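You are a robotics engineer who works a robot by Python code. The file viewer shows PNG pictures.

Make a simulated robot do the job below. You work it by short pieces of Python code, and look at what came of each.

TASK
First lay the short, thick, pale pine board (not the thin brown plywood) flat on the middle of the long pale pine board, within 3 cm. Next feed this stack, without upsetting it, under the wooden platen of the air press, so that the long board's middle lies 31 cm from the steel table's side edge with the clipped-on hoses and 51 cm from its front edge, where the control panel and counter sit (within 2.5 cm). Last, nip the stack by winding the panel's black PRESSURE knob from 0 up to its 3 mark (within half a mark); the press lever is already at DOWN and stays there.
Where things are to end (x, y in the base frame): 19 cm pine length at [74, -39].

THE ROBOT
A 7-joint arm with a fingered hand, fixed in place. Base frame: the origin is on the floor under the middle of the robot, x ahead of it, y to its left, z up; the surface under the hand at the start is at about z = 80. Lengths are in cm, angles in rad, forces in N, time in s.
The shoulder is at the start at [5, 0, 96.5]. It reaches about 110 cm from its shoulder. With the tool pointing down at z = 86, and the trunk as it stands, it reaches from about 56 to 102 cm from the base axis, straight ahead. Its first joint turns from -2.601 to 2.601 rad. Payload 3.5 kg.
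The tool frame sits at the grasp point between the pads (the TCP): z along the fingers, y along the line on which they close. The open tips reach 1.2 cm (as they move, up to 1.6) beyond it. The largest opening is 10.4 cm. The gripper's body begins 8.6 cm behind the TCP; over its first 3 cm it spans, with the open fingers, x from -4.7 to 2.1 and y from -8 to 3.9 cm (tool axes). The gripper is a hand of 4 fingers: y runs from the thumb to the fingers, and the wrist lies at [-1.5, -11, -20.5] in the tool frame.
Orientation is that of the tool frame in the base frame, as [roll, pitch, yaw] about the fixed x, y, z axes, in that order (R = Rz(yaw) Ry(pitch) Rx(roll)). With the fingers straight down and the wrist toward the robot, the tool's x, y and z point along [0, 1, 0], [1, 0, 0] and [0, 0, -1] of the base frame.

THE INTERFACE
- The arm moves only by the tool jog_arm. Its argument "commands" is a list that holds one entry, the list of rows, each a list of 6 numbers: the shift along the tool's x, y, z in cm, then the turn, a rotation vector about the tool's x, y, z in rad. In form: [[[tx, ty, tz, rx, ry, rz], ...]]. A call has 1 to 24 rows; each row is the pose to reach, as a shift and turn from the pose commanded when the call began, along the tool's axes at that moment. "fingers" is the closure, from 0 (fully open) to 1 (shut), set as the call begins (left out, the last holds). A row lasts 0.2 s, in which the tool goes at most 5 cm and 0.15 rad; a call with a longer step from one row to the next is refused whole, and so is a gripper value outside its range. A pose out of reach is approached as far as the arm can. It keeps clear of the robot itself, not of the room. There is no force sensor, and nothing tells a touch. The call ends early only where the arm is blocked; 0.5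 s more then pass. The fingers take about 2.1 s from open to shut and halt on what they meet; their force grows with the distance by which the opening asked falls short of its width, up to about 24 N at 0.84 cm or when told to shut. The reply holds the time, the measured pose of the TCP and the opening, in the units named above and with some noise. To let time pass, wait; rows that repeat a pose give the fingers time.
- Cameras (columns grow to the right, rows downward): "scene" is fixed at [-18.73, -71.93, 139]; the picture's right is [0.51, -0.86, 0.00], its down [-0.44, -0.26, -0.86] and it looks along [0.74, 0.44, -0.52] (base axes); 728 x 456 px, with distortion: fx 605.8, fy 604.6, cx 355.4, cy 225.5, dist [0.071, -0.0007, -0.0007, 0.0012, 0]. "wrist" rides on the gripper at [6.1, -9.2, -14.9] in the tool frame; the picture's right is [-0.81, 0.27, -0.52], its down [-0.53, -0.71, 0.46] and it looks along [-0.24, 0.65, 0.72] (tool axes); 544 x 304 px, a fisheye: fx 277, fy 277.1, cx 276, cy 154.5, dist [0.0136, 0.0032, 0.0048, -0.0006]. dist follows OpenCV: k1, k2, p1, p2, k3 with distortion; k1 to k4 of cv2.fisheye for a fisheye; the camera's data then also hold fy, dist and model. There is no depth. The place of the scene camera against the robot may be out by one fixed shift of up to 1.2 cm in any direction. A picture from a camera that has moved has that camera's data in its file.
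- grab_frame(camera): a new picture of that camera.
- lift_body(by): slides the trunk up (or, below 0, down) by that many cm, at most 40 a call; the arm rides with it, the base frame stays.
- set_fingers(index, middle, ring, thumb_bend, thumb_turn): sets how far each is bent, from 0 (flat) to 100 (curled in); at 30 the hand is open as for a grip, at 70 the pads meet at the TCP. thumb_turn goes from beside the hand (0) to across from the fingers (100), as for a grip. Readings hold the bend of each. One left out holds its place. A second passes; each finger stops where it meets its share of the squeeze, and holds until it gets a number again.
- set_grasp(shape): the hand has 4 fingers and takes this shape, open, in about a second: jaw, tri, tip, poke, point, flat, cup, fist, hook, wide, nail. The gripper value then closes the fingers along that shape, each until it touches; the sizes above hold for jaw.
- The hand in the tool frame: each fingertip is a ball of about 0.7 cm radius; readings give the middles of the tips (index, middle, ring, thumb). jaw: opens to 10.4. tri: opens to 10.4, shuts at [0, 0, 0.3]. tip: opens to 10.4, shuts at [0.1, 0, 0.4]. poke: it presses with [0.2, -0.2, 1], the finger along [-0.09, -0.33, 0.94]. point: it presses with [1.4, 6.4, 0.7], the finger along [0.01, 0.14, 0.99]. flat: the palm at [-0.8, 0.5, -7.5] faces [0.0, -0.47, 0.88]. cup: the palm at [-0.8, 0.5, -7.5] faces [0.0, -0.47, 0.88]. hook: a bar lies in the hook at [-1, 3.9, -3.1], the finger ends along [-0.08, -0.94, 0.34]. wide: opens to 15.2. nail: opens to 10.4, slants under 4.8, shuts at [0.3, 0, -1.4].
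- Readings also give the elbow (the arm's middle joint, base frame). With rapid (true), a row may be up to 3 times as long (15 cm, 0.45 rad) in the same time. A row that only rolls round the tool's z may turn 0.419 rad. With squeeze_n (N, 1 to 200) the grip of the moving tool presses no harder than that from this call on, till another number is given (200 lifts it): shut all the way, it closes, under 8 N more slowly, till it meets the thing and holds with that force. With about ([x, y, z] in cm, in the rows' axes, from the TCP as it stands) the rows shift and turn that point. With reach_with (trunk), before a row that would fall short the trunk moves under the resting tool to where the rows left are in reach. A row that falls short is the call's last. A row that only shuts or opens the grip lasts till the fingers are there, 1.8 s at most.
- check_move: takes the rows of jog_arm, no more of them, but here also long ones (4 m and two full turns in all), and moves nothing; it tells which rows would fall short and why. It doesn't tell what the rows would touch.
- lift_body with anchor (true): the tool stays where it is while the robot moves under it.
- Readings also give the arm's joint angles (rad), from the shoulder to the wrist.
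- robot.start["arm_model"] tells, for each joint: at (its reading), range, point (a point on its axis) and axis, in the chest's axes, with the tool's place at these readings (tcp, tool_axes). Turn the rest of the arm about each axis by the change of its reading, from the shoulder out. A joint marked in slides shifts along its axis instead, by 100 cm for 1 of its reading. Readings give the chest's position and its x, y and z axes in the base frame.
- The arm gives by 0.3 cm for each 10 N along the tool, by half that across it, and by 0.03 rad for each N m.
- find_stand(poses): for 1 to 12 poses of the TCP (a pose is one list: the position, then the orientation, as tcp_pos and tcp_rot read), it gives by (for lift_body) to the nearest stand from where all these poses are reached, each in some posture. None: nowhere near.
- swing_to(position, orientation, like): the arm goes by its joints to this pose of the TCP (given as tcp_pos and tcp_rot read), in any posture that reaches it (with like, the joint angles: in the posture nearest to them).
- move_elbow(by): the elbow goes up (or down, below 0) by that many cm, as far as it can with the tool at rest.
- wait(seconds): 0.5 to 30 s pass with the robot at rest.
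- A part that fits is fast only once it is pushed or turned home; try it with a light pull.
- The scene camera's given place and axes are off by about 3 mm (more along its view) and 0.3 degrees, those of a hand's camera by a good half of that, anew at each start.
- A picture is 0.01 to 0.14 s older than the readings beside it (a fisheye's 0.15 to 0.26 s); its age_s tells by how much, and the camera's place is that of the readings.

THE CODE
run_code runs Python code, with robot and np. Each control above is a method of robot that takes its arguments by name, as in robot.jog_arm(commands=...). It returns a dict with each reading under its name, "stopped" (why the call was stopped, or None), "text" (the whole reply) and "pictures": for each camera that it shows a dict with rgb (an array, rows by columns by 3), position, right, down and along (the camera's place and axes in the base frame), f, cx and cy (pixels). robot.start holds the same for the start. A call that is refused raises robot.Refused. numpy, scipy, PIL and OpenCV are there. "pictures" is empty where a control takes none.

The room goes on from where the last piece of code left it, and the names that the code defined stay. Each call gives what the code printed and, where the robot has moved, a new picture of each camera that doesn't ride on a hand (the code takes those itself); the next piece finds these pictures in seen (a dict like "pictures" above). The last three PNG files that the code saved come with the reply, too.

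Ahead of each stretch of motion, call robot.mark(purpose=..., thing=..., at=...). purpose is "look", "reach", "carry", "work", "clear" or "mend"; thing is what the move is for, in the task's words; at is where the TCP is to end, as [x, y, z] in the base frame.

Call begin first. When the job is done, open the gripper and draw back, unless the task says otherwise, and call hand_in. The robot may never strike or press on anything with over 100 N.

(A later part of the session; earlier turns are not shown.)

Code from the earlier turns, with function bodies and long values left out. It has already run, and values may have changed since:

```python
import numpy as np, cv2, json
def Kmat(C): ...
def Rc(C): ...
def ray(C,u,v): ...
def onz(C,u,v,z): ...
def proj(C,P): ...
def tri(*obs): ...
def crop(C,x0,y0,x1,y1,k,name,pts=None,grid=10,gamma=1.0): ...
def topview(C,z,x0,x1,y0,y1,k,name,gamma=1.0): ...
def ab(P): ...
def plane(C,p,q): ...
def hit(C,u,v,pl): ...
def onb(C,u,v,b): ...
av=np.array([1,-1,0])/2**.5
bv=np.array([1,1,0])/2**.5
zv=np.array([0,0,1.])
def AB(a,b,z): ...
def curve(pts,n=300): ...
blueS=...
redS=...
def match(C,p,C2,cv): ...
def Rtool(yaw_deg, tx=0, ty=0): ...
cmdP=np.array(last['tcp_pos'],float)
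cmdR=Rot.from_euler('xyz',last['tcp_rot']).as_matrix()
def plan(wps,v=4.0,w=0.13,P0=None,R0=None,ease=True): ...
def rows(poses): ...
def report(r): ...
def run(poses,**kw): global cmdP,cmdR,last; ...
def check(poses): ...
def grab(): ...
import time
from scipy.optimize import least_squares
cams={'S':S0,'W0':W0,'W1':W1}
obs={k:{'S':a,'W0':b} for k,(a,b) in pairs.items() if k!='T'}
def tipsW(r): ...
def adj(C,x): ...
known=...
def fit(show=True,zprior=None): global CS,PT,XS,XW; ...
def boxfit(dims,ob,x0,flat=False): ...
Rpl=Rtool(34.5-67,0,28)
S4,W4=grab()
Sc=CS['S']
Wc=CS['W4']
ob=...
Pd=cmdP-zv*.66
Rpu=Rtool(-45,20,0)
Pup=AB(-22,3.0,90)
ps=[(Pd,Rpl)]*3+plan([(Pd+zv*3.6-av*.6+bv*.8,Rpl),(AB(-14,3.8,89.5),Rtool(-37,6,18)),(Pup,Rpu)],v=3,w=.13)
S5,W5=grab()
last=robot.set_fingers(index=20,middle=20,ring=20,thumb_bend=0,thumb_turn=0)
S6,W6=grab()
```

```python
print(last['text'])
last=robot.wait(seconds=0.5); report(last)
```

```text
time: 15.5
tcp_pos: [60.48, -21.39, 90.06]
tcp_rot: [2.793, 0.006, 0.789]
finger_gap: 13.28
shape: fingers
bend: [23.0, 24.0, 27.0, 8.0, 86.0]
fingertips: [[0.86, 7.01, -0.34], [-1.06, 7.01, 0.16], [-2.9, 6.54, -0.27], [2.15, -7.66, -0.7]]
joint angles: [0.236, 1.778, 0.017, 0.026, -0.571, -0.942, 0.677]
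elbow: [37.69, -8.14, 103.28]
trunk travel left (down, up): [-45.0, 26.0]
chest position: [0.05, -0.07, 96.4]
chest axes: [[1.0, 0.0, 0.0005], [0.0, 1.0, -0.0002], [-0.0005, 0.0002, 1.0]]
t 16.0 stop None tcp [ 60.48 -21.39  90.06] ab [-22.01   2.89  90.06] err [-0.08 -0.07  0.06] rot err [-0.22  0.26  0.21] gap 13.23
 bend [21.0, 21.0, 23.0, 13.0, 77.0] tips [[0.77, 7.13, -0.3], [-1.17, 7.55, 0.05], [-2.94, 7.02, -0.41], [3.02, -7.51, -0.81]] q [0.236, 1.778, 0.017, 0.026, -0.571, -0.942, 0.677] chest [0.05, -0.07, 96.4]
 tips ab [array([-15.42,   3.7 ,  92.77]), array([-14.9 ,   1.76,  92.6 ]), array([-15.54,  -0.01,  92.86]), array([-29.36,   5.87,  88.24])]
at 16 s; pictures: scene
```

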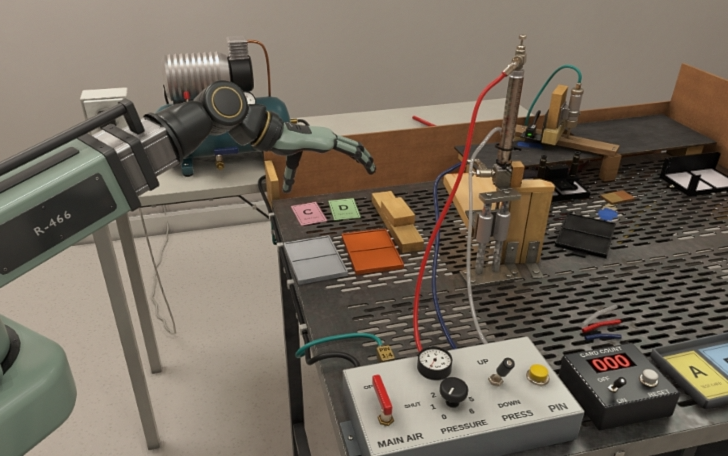

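```python
last=robot.wait(seconds=3.5); report(last)
S6,W6=grab()
crop(W6,0,0,544,304,3,'a.png',grid=20,gamma=.8)
crop(S6,200,70,480,260,5,'b.png',grid=10,gamma=.75)
```

```text
t 19.5 stop None tcp [ 60.48 -21.39  90.06] ab [-22.01   2.89  90.06] err [-0.08 -0.07  0.06] rot err [-0.22  0.26  0.21] gap 13.98
 bend [25.0, 20.0, 20.0, 12.0, 40.0] tips [[0.71, 6.48, 0.04], [-1.06, 7.62, 0.15], [-2.94, 7.24, -0.53], [8.03, -6.58, -3.6]] q [0.236, 1.778, 0.017, 0.026, -0.571, -0.942, 0.677] chest [0.05, -0.07, 96.4]
 tips ab [array([-15.91,   3.64,  92.23]), array([-14.8 ,   1.87,  92.53]), array([-15.38,  -0.01,  93.05]), array([-29.46,  10.9 ,  91.15])]
at 20 s; pictures: scene, a.png, b.png
```

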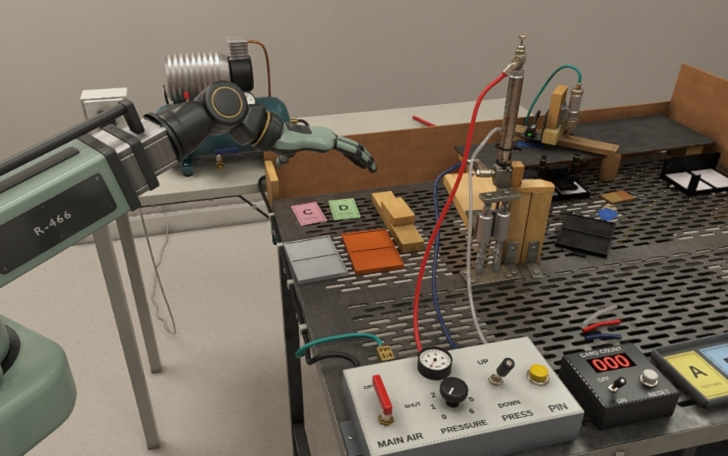

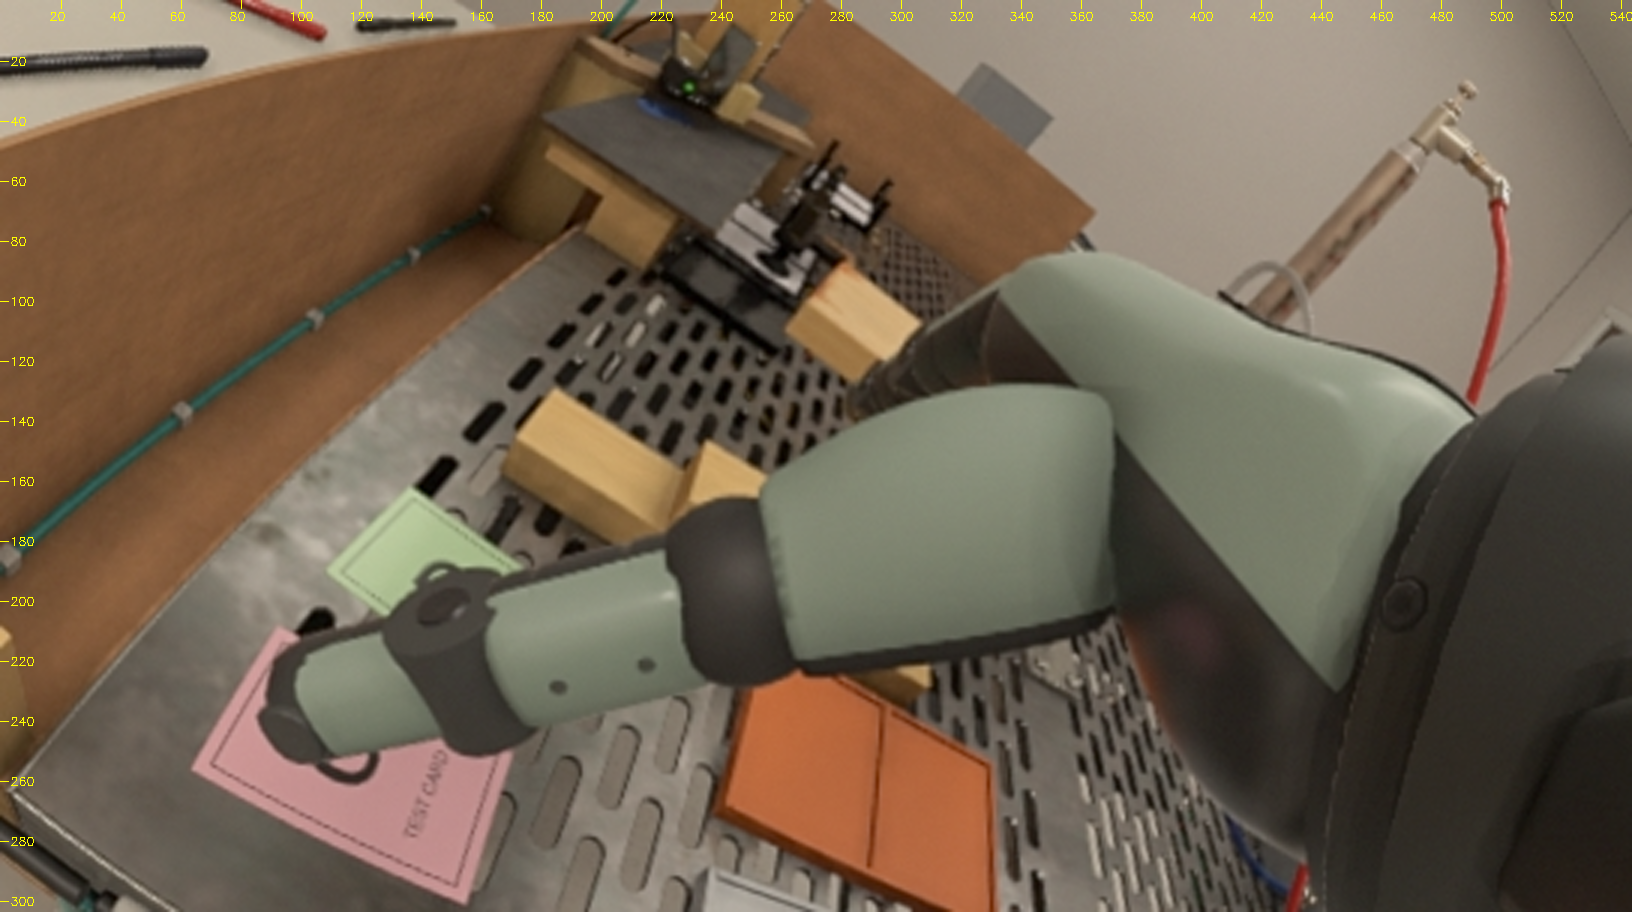

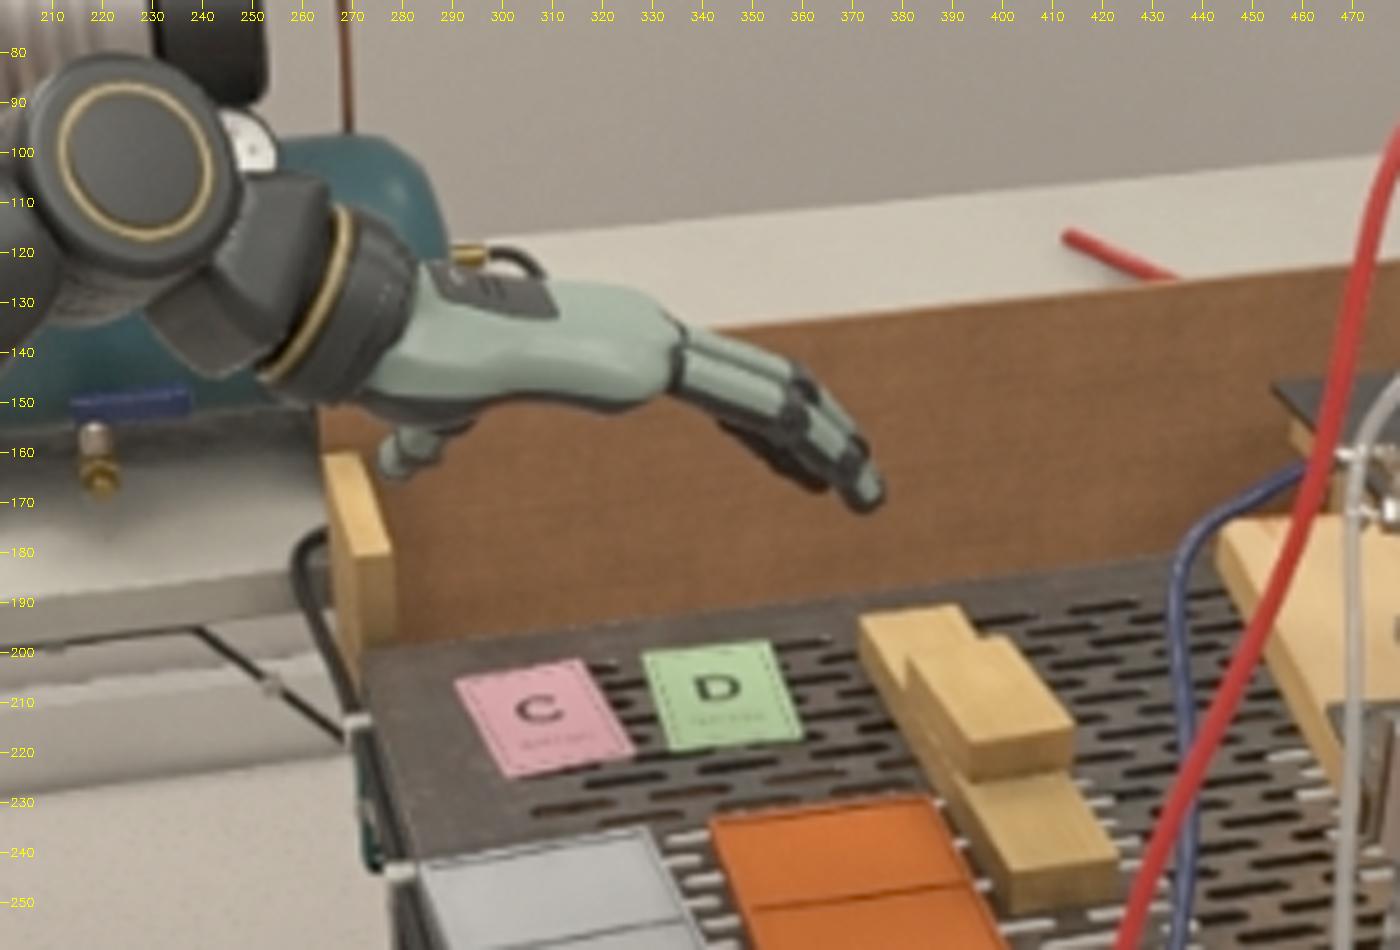

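```python
robot.mark(purpose='mend',thing='long pine board',at=list(map(float,cmdP)))
last=robot.set_grasp(shape='flat'); report(last)
time.sleep(.5)
S7,W7=grab()
crop(W7,0,0,544,304,3,'a.png',grid=20,gamma=.8)
crop(S7,200,70,480,260,5,'b.png',grid=10,gamma=.75)
```

```text
t 20.4 stop None tcp [ 60.48 -21.39  90.06] ab [-22.01   2.89  90.06] err [-0.08 -0.07  0.06] rot err [-0.14  0.18  0.21] gap 0.01
 bend [0.0, 3.0, 4.0, 33.0, 8.0] tips [[1.19, 9.42, -2.19], [-0.98, 10.31, -1.54], [-3.15, 9.36, -1.95], [4.92, 5.27, -4.62]] q [0.236, 1.778, 0.017, 0.026, -0.571, -0.942, 0.677] chest [0.05, -0.07, 96.4]
 tips ab [array([-13.91,   4.13,  95.33]), array([-12.84,   1.96,  95.03]), array([-13.87,  -0.21,  95.1 ]), array([-18.66,   7.85,  96.18])]
at 20 s; pictures: scene, a.png, b.png
```

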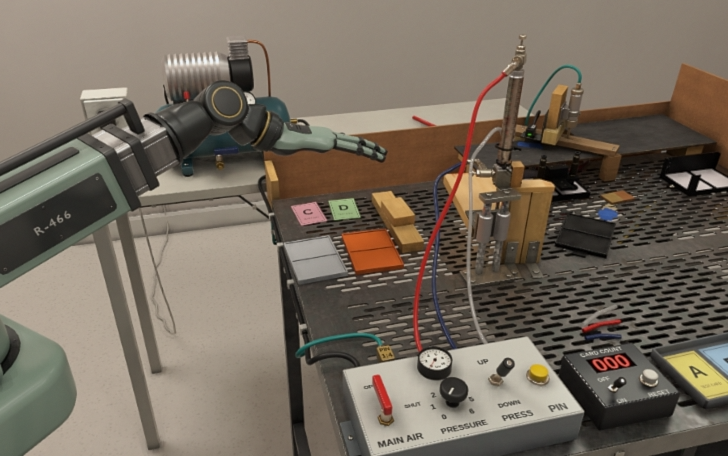

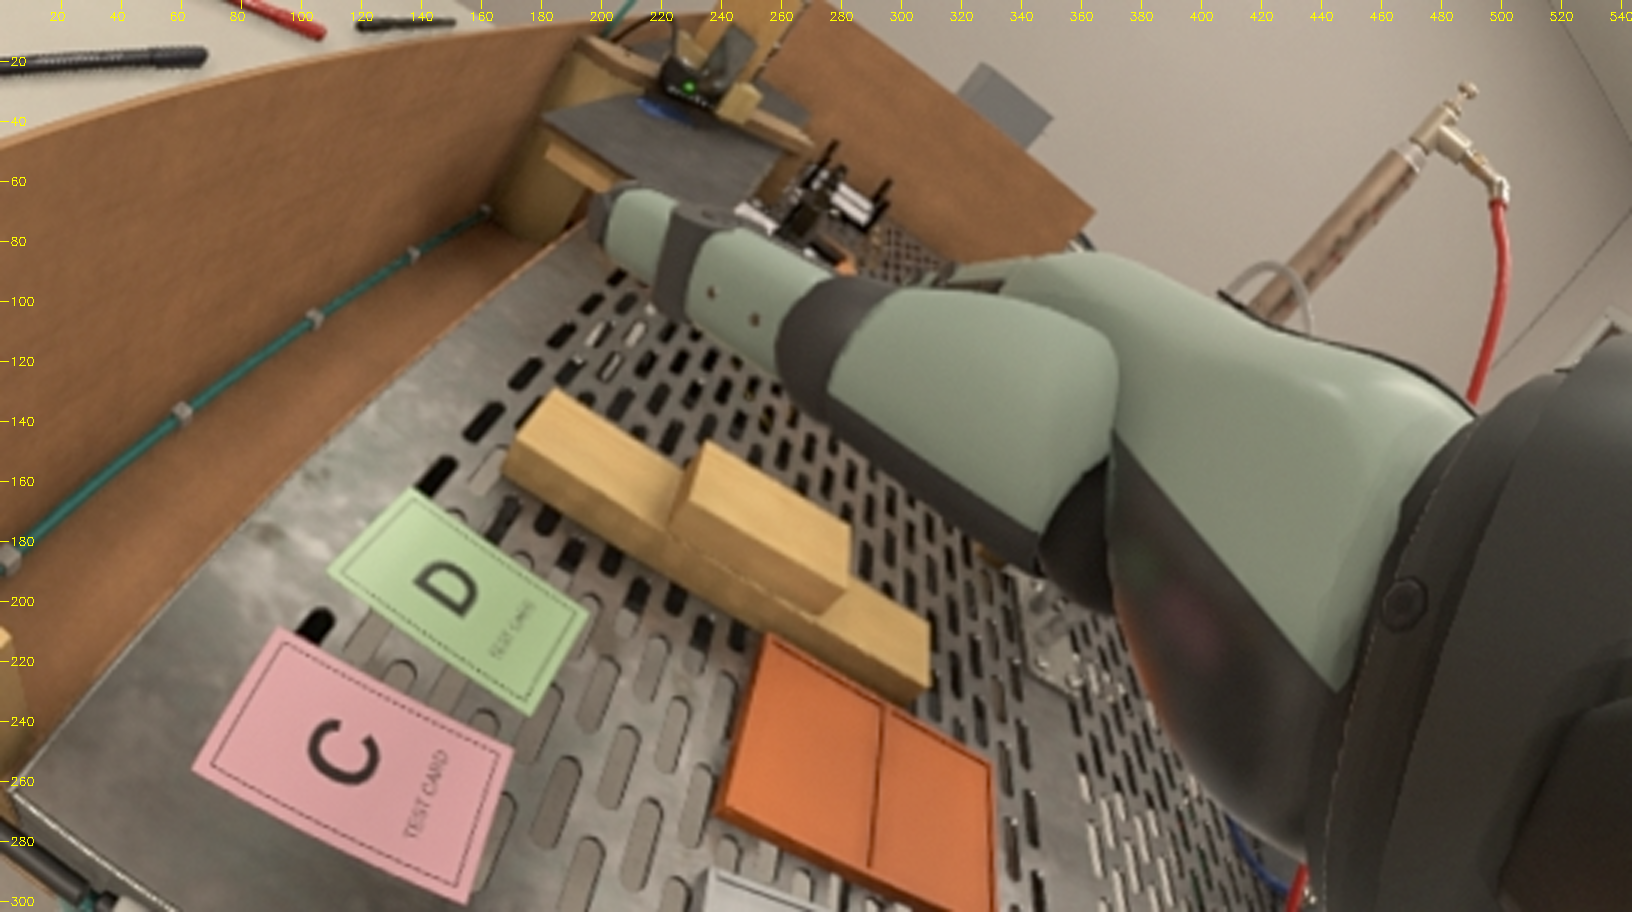

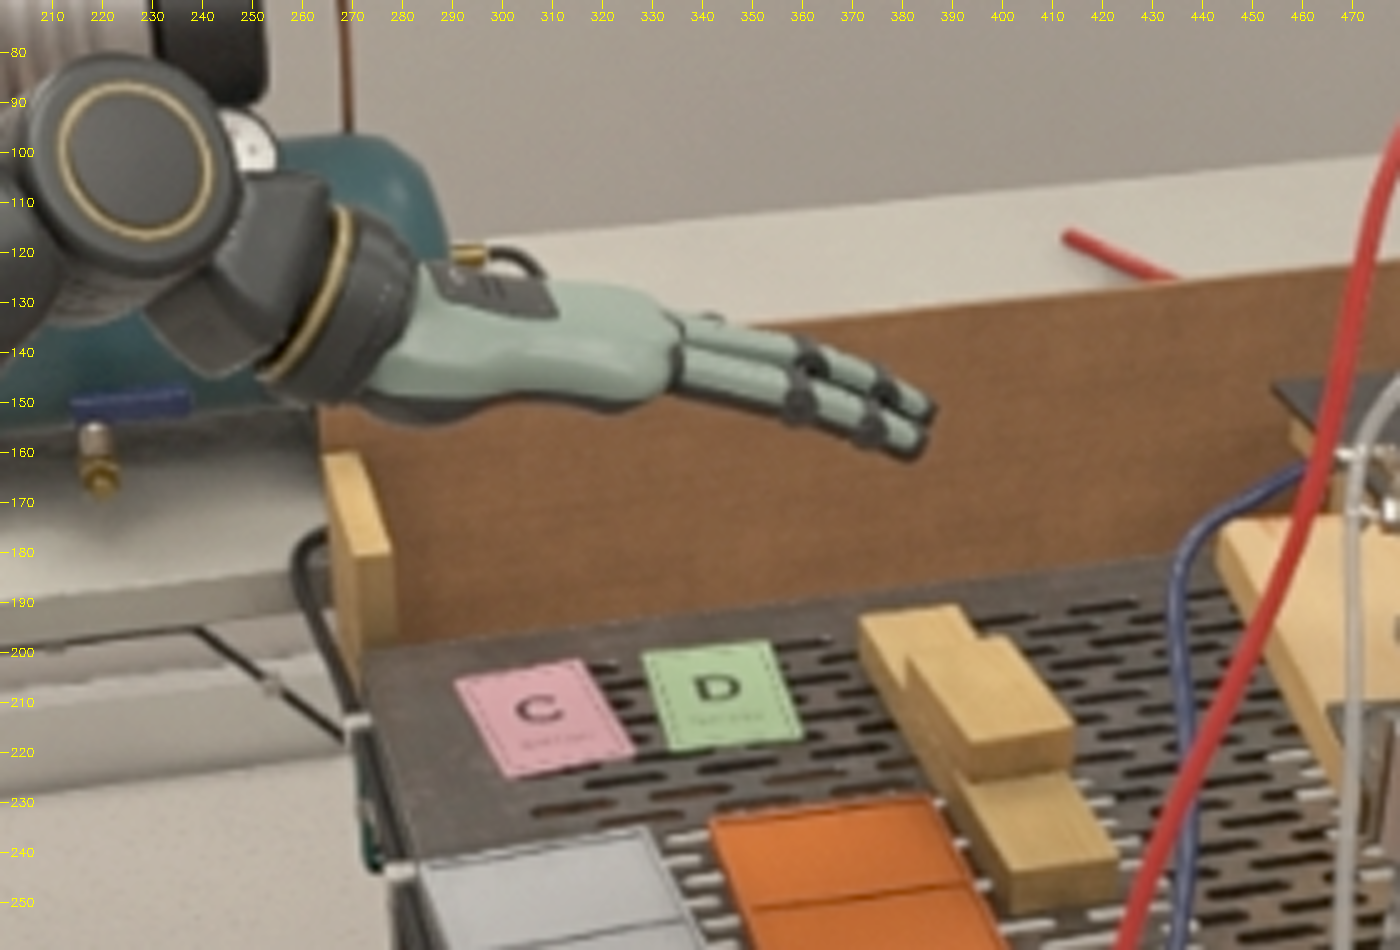

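```python
crop(W7,50,110,330,304,5,'a.png',grid=10,gamma=.9)
crop(W6,240,10,544,304,4,'b.png',grid=10,gamma=.9)
```

```text
at 20 s; pictures: a.png, b.png
```

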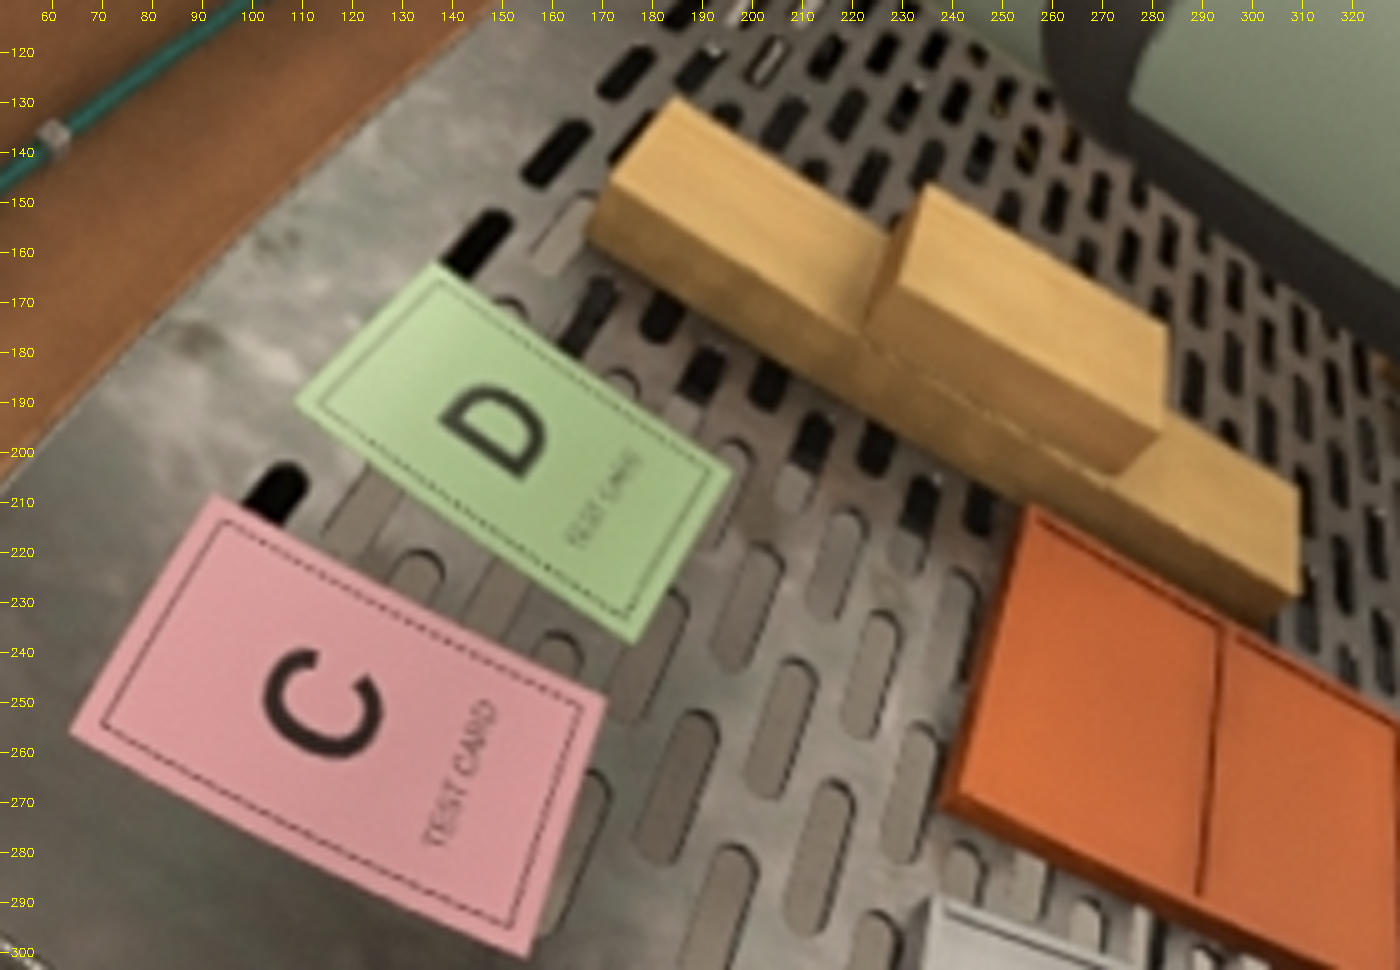

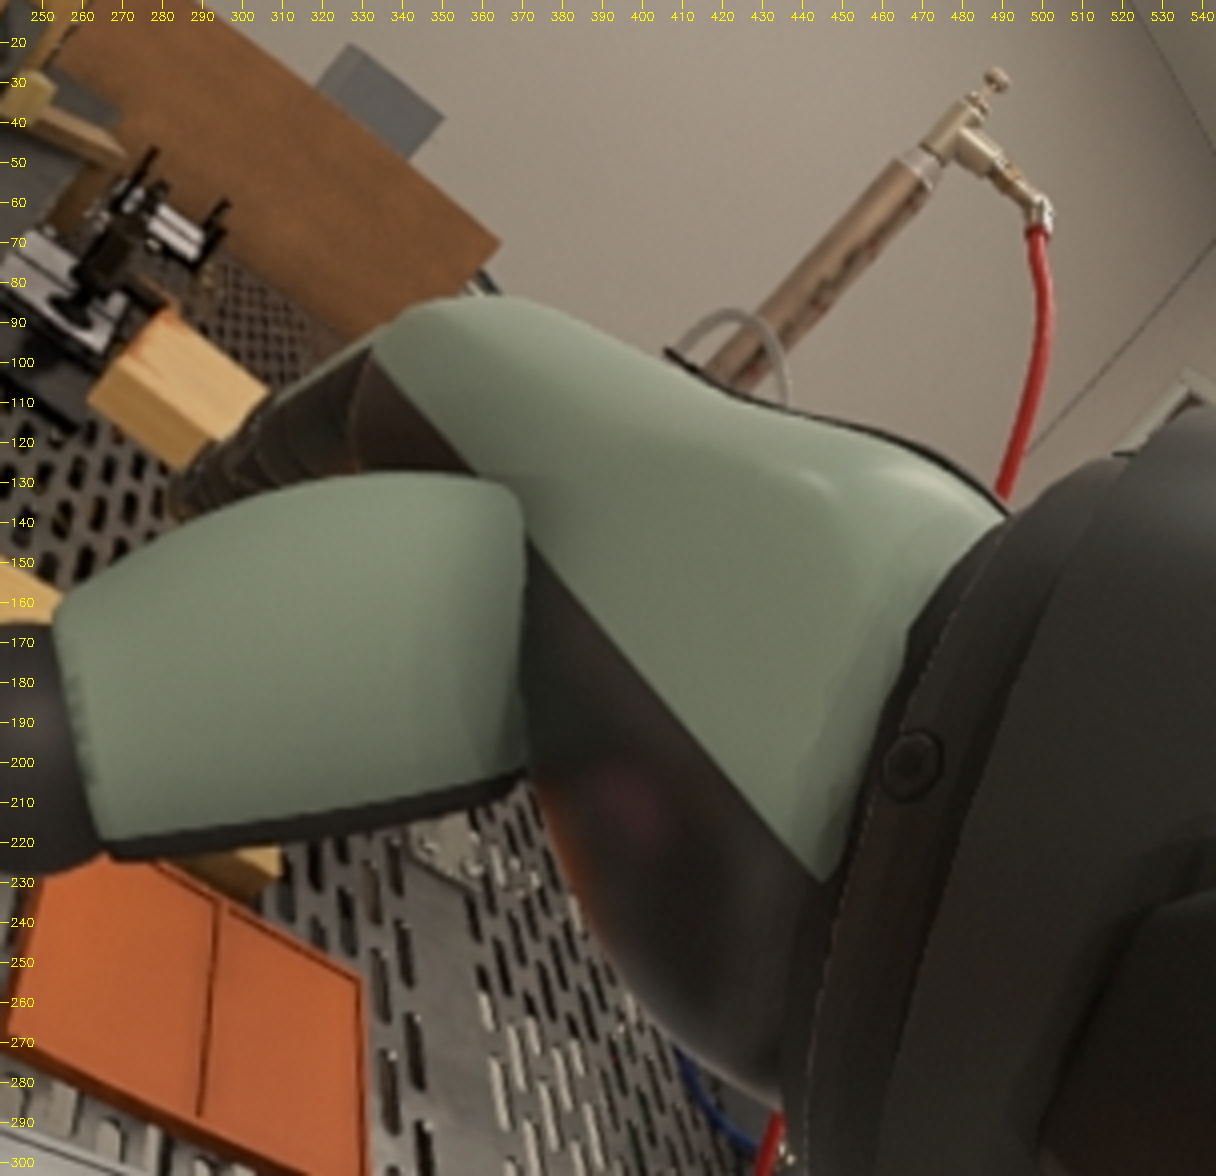

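```python
cams['W7']=W7
for k,p in {'C1':(63,256),'C2':(92,208),'C3':(171.2,249),'C4':(155.3,301.5),'D1':(108.2,189.5),'D2':(136.3,161.7),'D3':(196.3,204),'D4':(176.7,238.5),'L1':(171,145),'L2':(184.7,128.7),'L3':(309.5,207.3),'L4':(309.5,228.5),'O2':(255.3,210.3)}.items(): obs[k]['W7']=p
obs['pl_top']={'S':(443.7,173.7),'W7':(268,99.5)}
obs['pl_bot']={'S':(442.7,182),'W7':(261.3,109.3)}
obs['cyl']={'S':(522.3,36),'W7':(488.3,29)}
obs['red0']={'S':(505,73.5),'W7':(499,66.5)}
obs['t1']={'S':(380.7,200),'W7':(229,166)}
obs['t2']={'S':(401,196.5),'W7':(235.5,146)}
obs['t3']={'S':(414.5,214.5),'W7':(283,175)}
obs['t4']={'S':(393.7,218),'W7':(281.7,196)}
for k in obs:
    for c in ('W1','W4'):
        if len(obs[k])>2: obs[k].pop(c,None)
known=[k for k in known]
fit(zprior=(80.05,.05))
Sc=CS['S'];W7c=CS['W7']
for p in [(501,90),(497,112),(490,133),(433,288),(430,303)]:
    P,r=match(W7c,p,Sc,redS);print('red',ab(P),r)
for p in [(410,272),(418,288),(429,297)]:
    P,r=match(W7c,p,Sc,blueS);print('blue',ab(P),r)
print('wall',ab(onb(Sc,263.5,143,17.5)),ab(onb(Sc,420,128,17.5)))
tp=np.array(last['fingertips'])
def show(R,Pc):
    P=Pc-R@((tp[0]+tp[1])/2)
    for n,t in list(zip(['i','m','r','th'],tp))+[('cam',(6.1,-9.2,-14.9)),('wrist',(-1.5,-11,-20.5)),('knuck',(-4.7,3,-7.5)),('tcp',(0,0,0))]: print('  ',n,ab(P+R@np.array(t)))
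    return P
for tx in(-15,-25):
    f=lambda x:[(Rtool(x[0],tx,x[1])@(tp[0]-tp[1]))@av,(Rtool(x[0],tx,x[1])@(tp[0]-tp[1]))[2]-.25]
    x=least_squares(f,[-45,0]).x; print(tx,x); show(Rtool(x[0],tx,x[1]),AB(-12.6,2.55,81.15))
```

```text
chi2 51.600764778508264 91 S [ 0.21 -0.9  -0.02] [-0.52  0.12 -0.11] W [-0.01 -0.15 -0.04] [-0.18 -0.04  0.07] [[ 0.01  0.03  0.01 -0.09  0.02 -0.05]
 [-0.    0.    0.    0.    0.   -0.  ]
 [ 0.05 -0.05 -0.05  0.06  0.09  0.03]
 [-0.   -0.   -0.   -0.   -0.   -0.  ]
 [-0.03  0.01  0.02 -0.05 -0.05  0.06]]
C1 [64.07 -9.56 80.01] [-27.84  13.8   80.01] [0.08 0.08 0.05]
C2 [ 68.01 -12.85  80.01] [-22.73  14.26  80.01] [0.08 0.08 0.05]
C3 [ 63.07 -18.76  80.01] [-22.04   6.58  80.01] [0.08 0.08 0.05]
C4 [ 59.11 -15.5   80.  ] [-27.15   6.09  80.  ] [0.07 0.08 0.05]
D1 [ 69.78 -14.71  80.02] [-20.16  14.19  80.02] [0.09 0.08 0.05]
D2 [ 73.12 -18.54  80.01] [-15.09  13.84  80.01] [0.09 0.08 0.05]
D3 [ 67.38 -23.57  80.01] [-15.59   6.23  80.01] [0.07 0.07 0.05]
D4 [ 63.96 -19.73  80.01] [-20.72   6.53  80.01] [0.08 0.08 0.05]
L1 [ 73.92 -22.33  81.73] [-11.84  11.73  81.73] [0.09 0.07 0.07]
L2 [ 76.67 -25.12  81.83] [-7.92 11.7  81.83] [0.1  0.07 0.08]
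L3 [ 63.16 -38.55  81.94] [-7.98 -7.35 81.94] [0.1 0.1 0.1]
L4 [ 60.39 -35.68  81.93] [-11.97  -7.27  81.93] [0.09 0.1  0.09]
O1 [ 59.36 -24.13  80.79] [-20.87   0.16  80.79] [0.11 0.09 0.13]
s1 [ 73.3  -32.19  81.83] [-5.31  4.33 81.83] [0.21 0.07 0.14]
s4 [ 70.05 -34.31  81.79] [-6.11  0.53 81.79] [0.15 0.08 0.13]
s4b [ 70.13 -34.39  79.94] [-5.99  0.53 79.94] [0.15 0.08 0.14]
O2 [ 64.97 -30.23  80.79] [-12.58  -0.18  80.79] [0.08 0.06 0.09]
br [ 65.69 -44.44  88.48] [-2.03 -9.72 88.48] [0.14 0.1  0.12]
pl_top [ 77.36 -35.64  87.97] [-0.    4.75 87.97] [0.13 0.11 0.09]
pl_bot [ 77.25 -35.63  86.25] [-0.09  4.68 86.25] [0.13 0.11 0.1 ]
cyl [ 65.63 -49.6  117.33] [  1.58 -13.42 117.33] [0.15 0.14 0.11]
red0 [ 60.78 -49.37 113.63] [ -2.02 -16.68 113.63] [0.14 0.14 0.1 ]
t1 [ 69.25 -26.81  83.72] [-11.98   5.26  83.72] [0.1  0.09 0.09]
t2 [ 72.25 -29.52  83.78] [-7.94  5.47 83.78] [0.11 0.1  0.09]
t3 [ 67.52 -34.62  83.8 ] [-7.67 -1.49 83.8 ] [0.1  0.1  0.09]
t4 [ 64.62 -31.95  83.76] [-11.61  -1.65  83.76] [0.09 0.1  0.09]
red [ -5.36 -16.97 110.84] [0.02, 0.02]
red [ -6.5  -18.09 108.27] [0.01, 0.01]
red [ -7.26 -19.11 105.64] [0.02, 0.02]
red [-16.33 -26.81  86.43] [0.01, 0.01]
red [-17.22 -28.92  84.4 ] [0.01, 0.01]
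blue [-12.96 -24.82  84.54] [0.01, 0.01]
blue [-13.5  -29.35  82.94] [0.01, 0.01]
blue [-13.51 -33.97  82.38] [0.13, 0.13]
wall [-31.65  17.5   92.13] [-0.37 17.5  92.  ]
-15 [-61.6   15.43]
   i [-12.6    3.76  81.27]
   m [-12.6    1.34  81.03]
   r [-13.93  -0.27  82.22]
   th [-14.55   9.04  83.58]
   cam [-24.03  16.85  96.45]
   wrist [-25.96  11.41 104.13]
   knuck [-18.33   1.43  89.39]
   tcp [-22.17   5.5   81.9 ]
-25 [-57.69  17.94]
   i [-12.6    3.76  81.27]
   m [-12.6    1.34  81.03]
   r [-13.67  -0.29  82.43]
   th [-14.22   9.01  83.89]
   cam [-21.48  16.67  98.21]
   wrist [-21.96  11.21 106.1 ]
   knuck [-16.81   1.34  90.25]
   tcp [-21.95   5.33  83.54]
at 20 s; pictures: none, as the robot has not moved
```

```python
Rpush=Rtool(-57.7,-25,17.9); tm=(tp[0]+tp[1])/2
def tipplan(wps,**kw):
    ps=plan(wps,P0=cmdP+cmdR@tm,R0=cmdR,**kw); return [(p-r@tm,r) for p,r in ps]
A0=AB(-14.0,2.85,81.17); A1=AB(-6.3,1.1,81.17)
ps=tipplan([(AB(-15.2,3.1,83.5),Rpush),(A0,Rpush)],v=2.5,w=.125)
robot.mark(purpose='reach',thing='long pine board',at=list(map(float,ps[-1][0])))
print(len(ps)); run(ps)
T=np.array(tipsW(last)); assert last['stopped'] is None and T[1,2]>80.85 and abs(ab(T[0])[0]-ab(T[1])[0])<.35
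ps=tipplan([(A1,Rpush)],v=1.1)
robot.mark(purpose='work',thing='stack of pine boards',at=list(map(float,ps[-1][0])))
run(ps)
time.sleep(.6)
S8,W8=grab()
crop(W8,0,0,544,304,3,'a.png',grid=20,gamma=.8)
crop(S8,340,140,520,270,7,'b.png',grid=10,gamma=.75)
```

```text
10
t 23.1 stop None tcp [ 61.33 -18.6   83.52] ab [-23.38   5.47  83.52] err [-0.15 -0.09 -0.04] rot err [ 0.27  0.01 -0.  ] gap 0.01
 bend [1.0, 0.0, 0.0, 70.0, 0.0] tips [[1.05, 9.37, -2.07], [-0.98, 10.58, -2.01], [-3.31, 9.86, -2.43], [3.9, 5.67, -4.68]] q [0.236, 1.726, 0.112, 0.119, -0.372, -1.778, 0.672] chest [0.07, -0.07, 96.4]
 tips ab [array([-14.18,   3.76,  81.18]), array([-13.59,   1.47,  81.25]), array([-14.49,  -0.38,  82.62]), array([-15.5 ,   8.07,  84.06])]
Traceback (most recent call last):
  File "code28", line 9, in <module>
    T=np.array(tipsW(last)); assert last['stopped'] is None and T[1,2]>80.85 and abs(ab(T[0])[0]-ab(T[1])[0])<.35
                                    ^^^^^^^^^^^^^^^^^^^^^^^^^^^^^^^^^^^^^^^^^^^^^^^^^^^^^^^^^^^^^^^^^^^^^^^^^^^^^
AssertionError
at 23 s; pictures: scene
```

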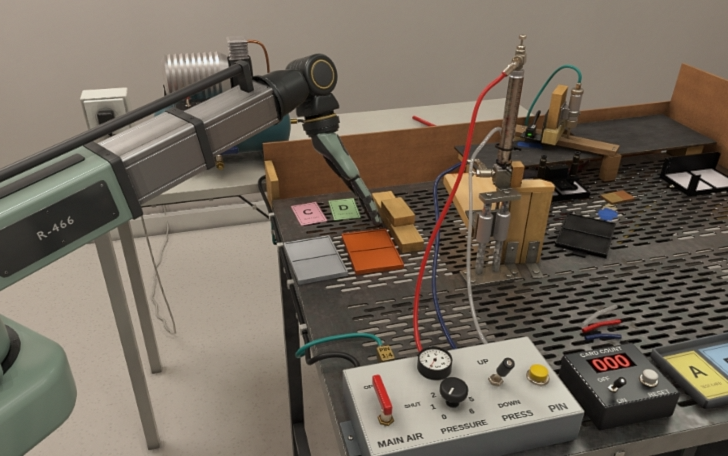

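```python
tp=np.array(last['fingertips']); tm=(tp[0]+tp[1])/2
for tx,dz in((-25,.1),(-25,-.1),(-25,-.3),(-30,-.1)):
    f=lambda x:[(Rtool(x[0],tx,x[1])@(tp[0]-tp[1]))@av,(Rtool(x[0],tx,x[1])@(tp[0]-tp[1]))[2]-dz]
    x=least_squares(f,[-45,0]).x; print(tx,dz,x); show(Rtool(x[0],tx,x[1]),AB(-12.6,2.55,81.2))
S8,W8=grab()
crop(S8,290,90,470,270,6,'b.png',grid=10,gamma=.75)
crop(W8,0,0,544,304,2,'a.png',grid=20,gamma=.8)
```

```text
-25 0.1 [-71.97  12.85]
   i [-12.6    3.73  81.25]
   m [-12.6    1.37  81.15]
   r [-13.98  -0.3   82.34]
   th [-12.95   8.01  84.45]
   cam [-18.57  17.15  99.11]
   wrist [-20.69  11.37 106.5 ]
   knuck [-17.47   1.82  89.95]
   tcp [-21.2    7.48  83.52]
-25 -0.1 [-71.97  18.29]
   i [-12.6    3.73  81.15]
   m [-12.6    1.37  81.25]
   r [-13.93  -0.2   82.63]
   th [-12.82   8.26  83.99]
   cam [-17.82  18.63  98.06]
   wrist [-19.61  13.49 105.98]
   knuck [-17.09   2.57  90.18]
   tcp [-21.1    7.67  83.46]
-25 -0.3 [-72.18  23.76]
   i [-12.6    3.72  81.05]
   m [-12.6    1.38  81.35]
   r [-13.87  -0.06  82.92]
   th [-12.69   8.48  83.5 ]
   cam [-17.05  20.03  96.84]
   wrist [-18.5   15.59 105.24]
   knuck [-16.7    3.36  90.33]
   tcp [-20.99   7.89  83.38]
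-30 -0.1 [-70.53  20.62]
   i [-12.6    3.73  81.15]
   m [-12.6    1.37  81.25]
   r [-13.8   -0.19  82.75]
   th [-12.54   8.26  83.99]
   cam [-16.19  18.64  98.46]
   wrist [-17.26  13.52 106.52]
   knuck [-16.25   2.59  90.56]
   tcp [-20.84   7.71  84.23]
at 23 s; pictures: b.png, a.png
```

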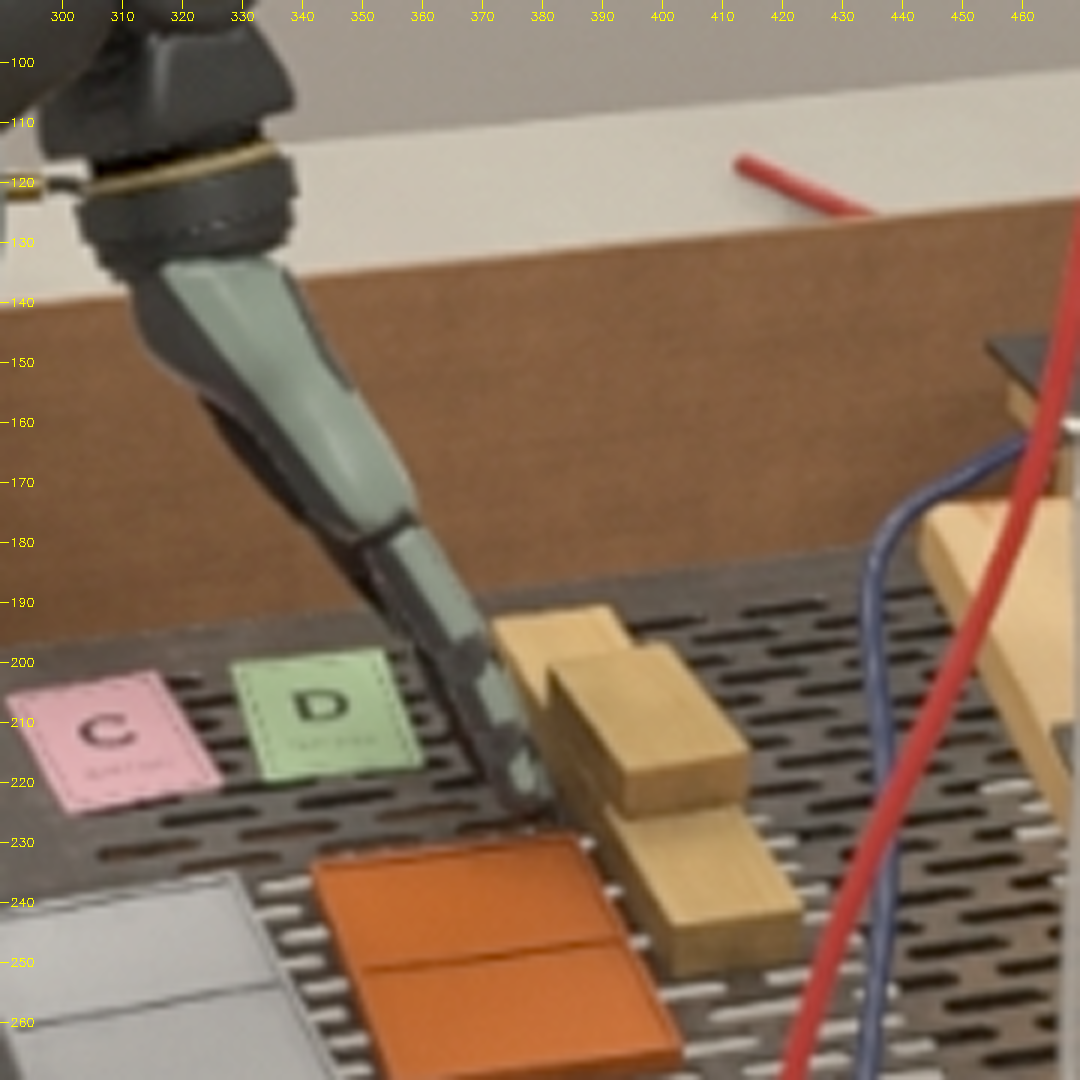

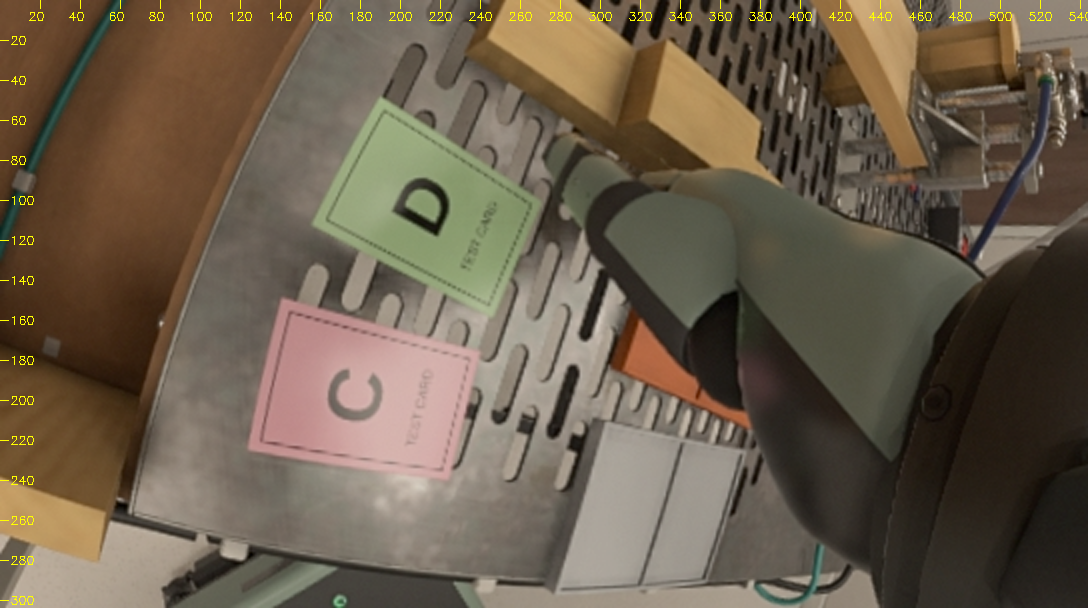

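```python
Rpush=Rtool(-72,-25,14)
A0=AB(-13.0,2.62,81.2); A1=AB(-6.3,1.1,81.2)
ps=tipplan([(A0,Rpush),(A1,Rpush)],v=1.1,w=.1)
robot.mark(purpose='work',thing='stack of pine boards',at=list(map(float,ps[-1][0])))
print(len(ps));run(ps)
time.sleep(.6)
S8,W8=grab()
crop(W8,0,0,544,304,3,'a.png',grid=20,gamma=.8)
crop(S8,340,140,520,270,7,'b.png',grid=10,gamma=.75)
```

```text
10
t 25.7 stop None tcp [ 67.68 -24.26  83.39] ab [-14.89   5.95  83.39] err [-0.1  -0.08 -0.11] rot err [0.02 0.17 0.03] gap 0.01
 bend [1.0, 0.0, 0.0, 70.0, 0.0] tips [[1.05, 9.37, -2.07], [-0.98, 10.58, -2.01], [-3.31, 9.86, -2.43], [3.9, 5.67, -4.68]] q [0.316, 1.712, 0.148, 0.155, -0.319, -1.777, 0.855] chest [0.08, -0.08, 96.4]
 tips ab [array([-6.32,  2.16, 81.1 ]), array([-6.32, -0.2 , 81.05]), array([-7.69, -1.85, 82.28]), array([-6.63,  6.5 , 84.22])]
at 26 s; pictures: scene, a.png, b.png
```

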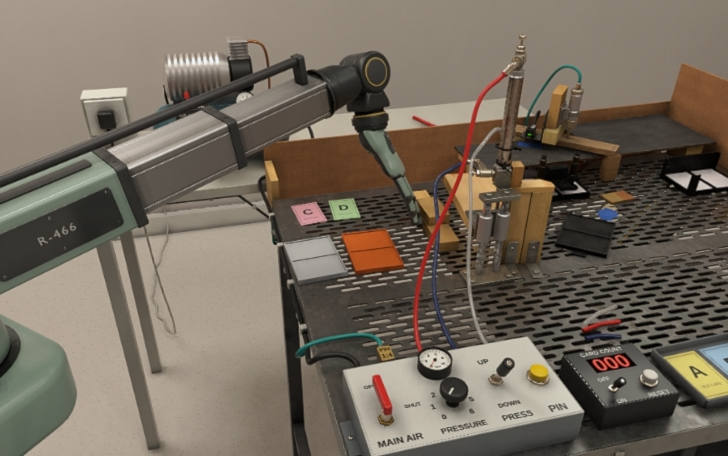

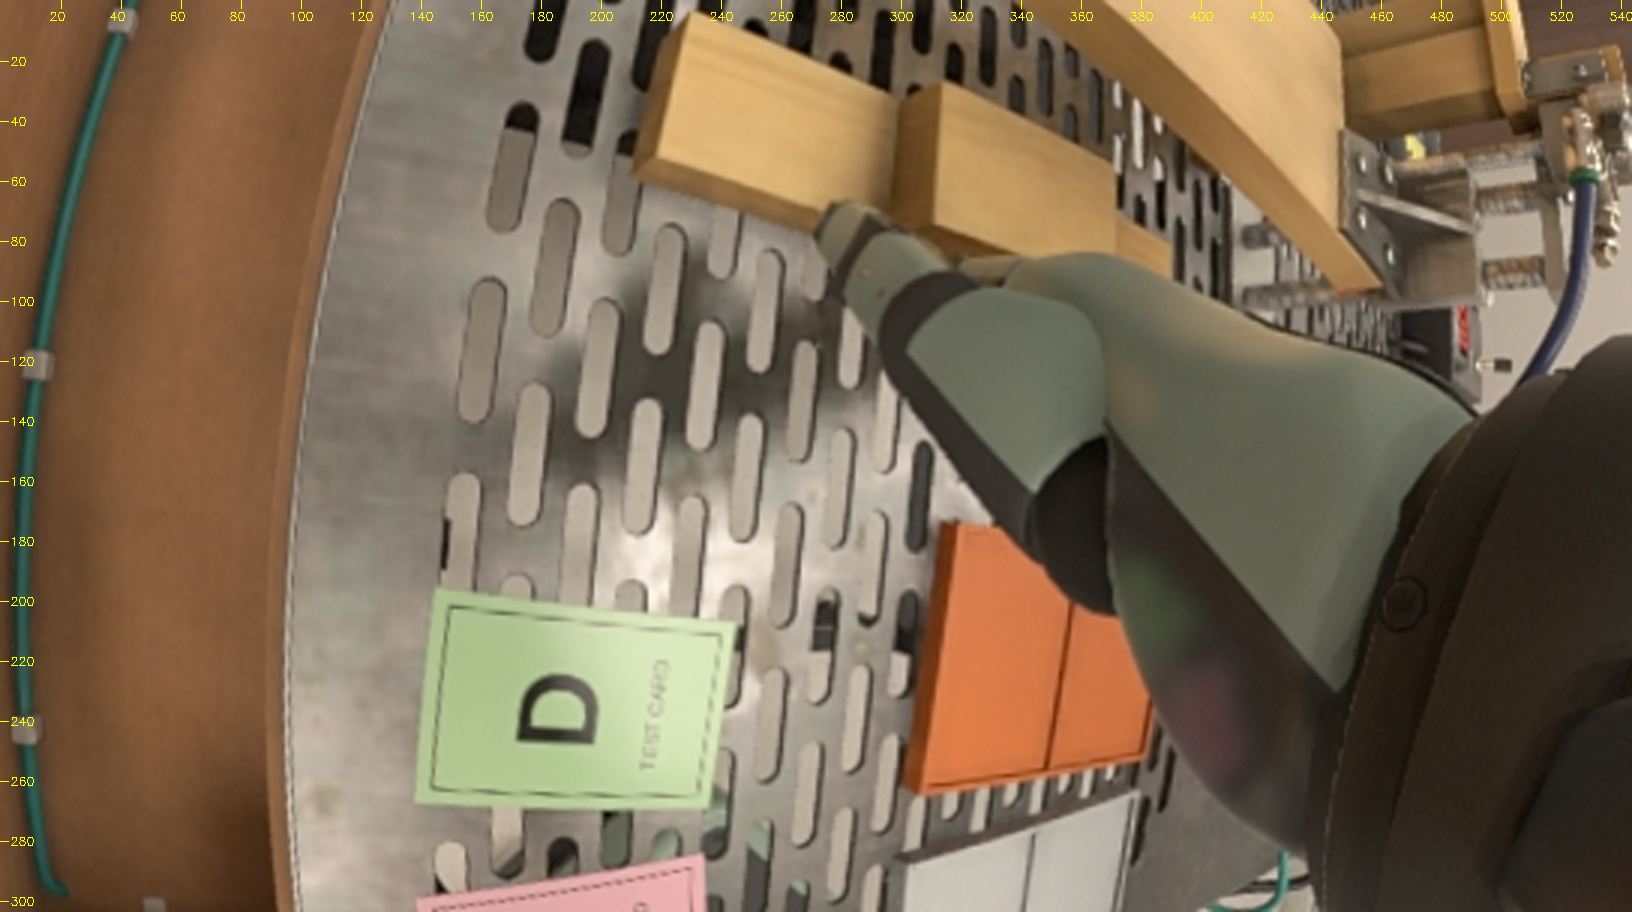

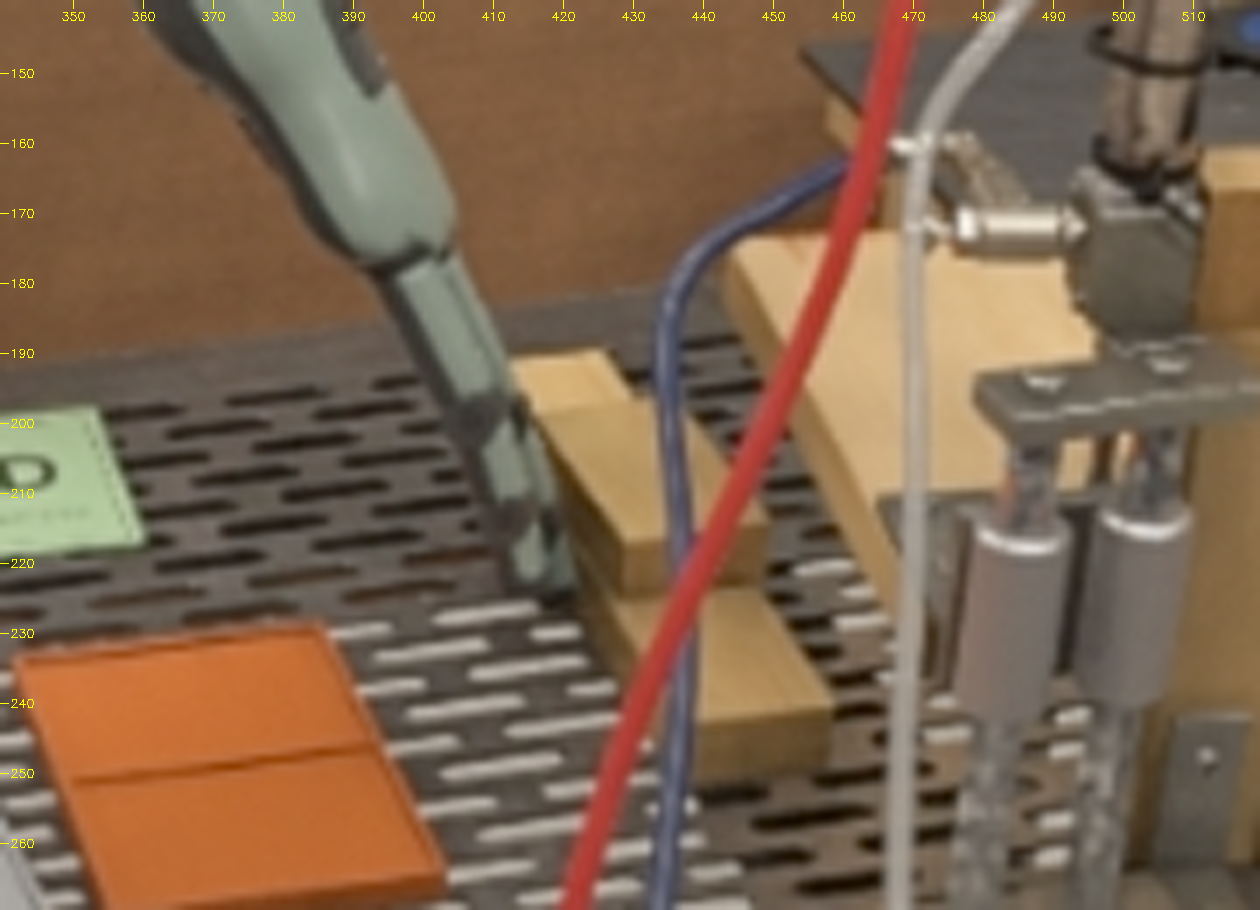

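```python
Wc=adj(W8,XW)
print('D2',ab(onz(Wc,144.3,195.5,80.02)),ab(PT['D2']),'D3',ab(onz(Wc,245,207,80.02)),ab(PT['D3']))
print('far L',ab(onz(Wc,216,51,81.85)),'far R',ab(onz(Wc,230.3,3,81.85)),ab(onz(Sc,426,189.5,81.85)),'near R',ab(onz(Sc,458.5,240,81.9)),ab(onz(Wc,390,80,81.9)))
print('short',[ab(onz(Wc,*p,83.78)) for p in [(310,73),(314,27),(371.5,54)]],[ab(onz(Sc,*p,83.78)) for p in [(428.5,217),(449,214)]])
print('platen bottom edge',[ab(onz(Wc,*p,86.25)) for p in [(343,0),(400,49),(446,97)]],'top',[ab(onz(Wc,*p,88.05)) for p in [(366,0),(420,48),(460,95)]])
```

```text
D2 [-14.87  13.82  80.02] [-15.09  13.84  80.01] D3 [-15.4    6.2   80.02] [-15.59   6.23  80.01]
far L [-4.83 10.61 81.85] far R [-0.84 10.22 81.85] [-1.01 10.37 81.85] near R [-2.02 -8.56 81.9 ] [-1.6  -8.61 81.9 ]
short [array([-5.16,  4.11, 83.78]), array([-1.33,  4.06, 83.78]), array([-1.12, -2.87, 83.78])] [array([-5.54, -2.88, 83.78]), array([-1.62, -2.8 , 83.78])]
platen bottom edge [array([ 0.36,  3.49, 86.25]), array([-0.81, -3.89, 86.25]), array([ -2.52, -14.08,  86.25])] top [array([-0.17,  3.03, 88.05]), array([-0.93, -4.35, 88.05]), array([ -2.47, -14.  ,  88.05])]
at 26 s; pictures: none, as the robot has not moved
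```

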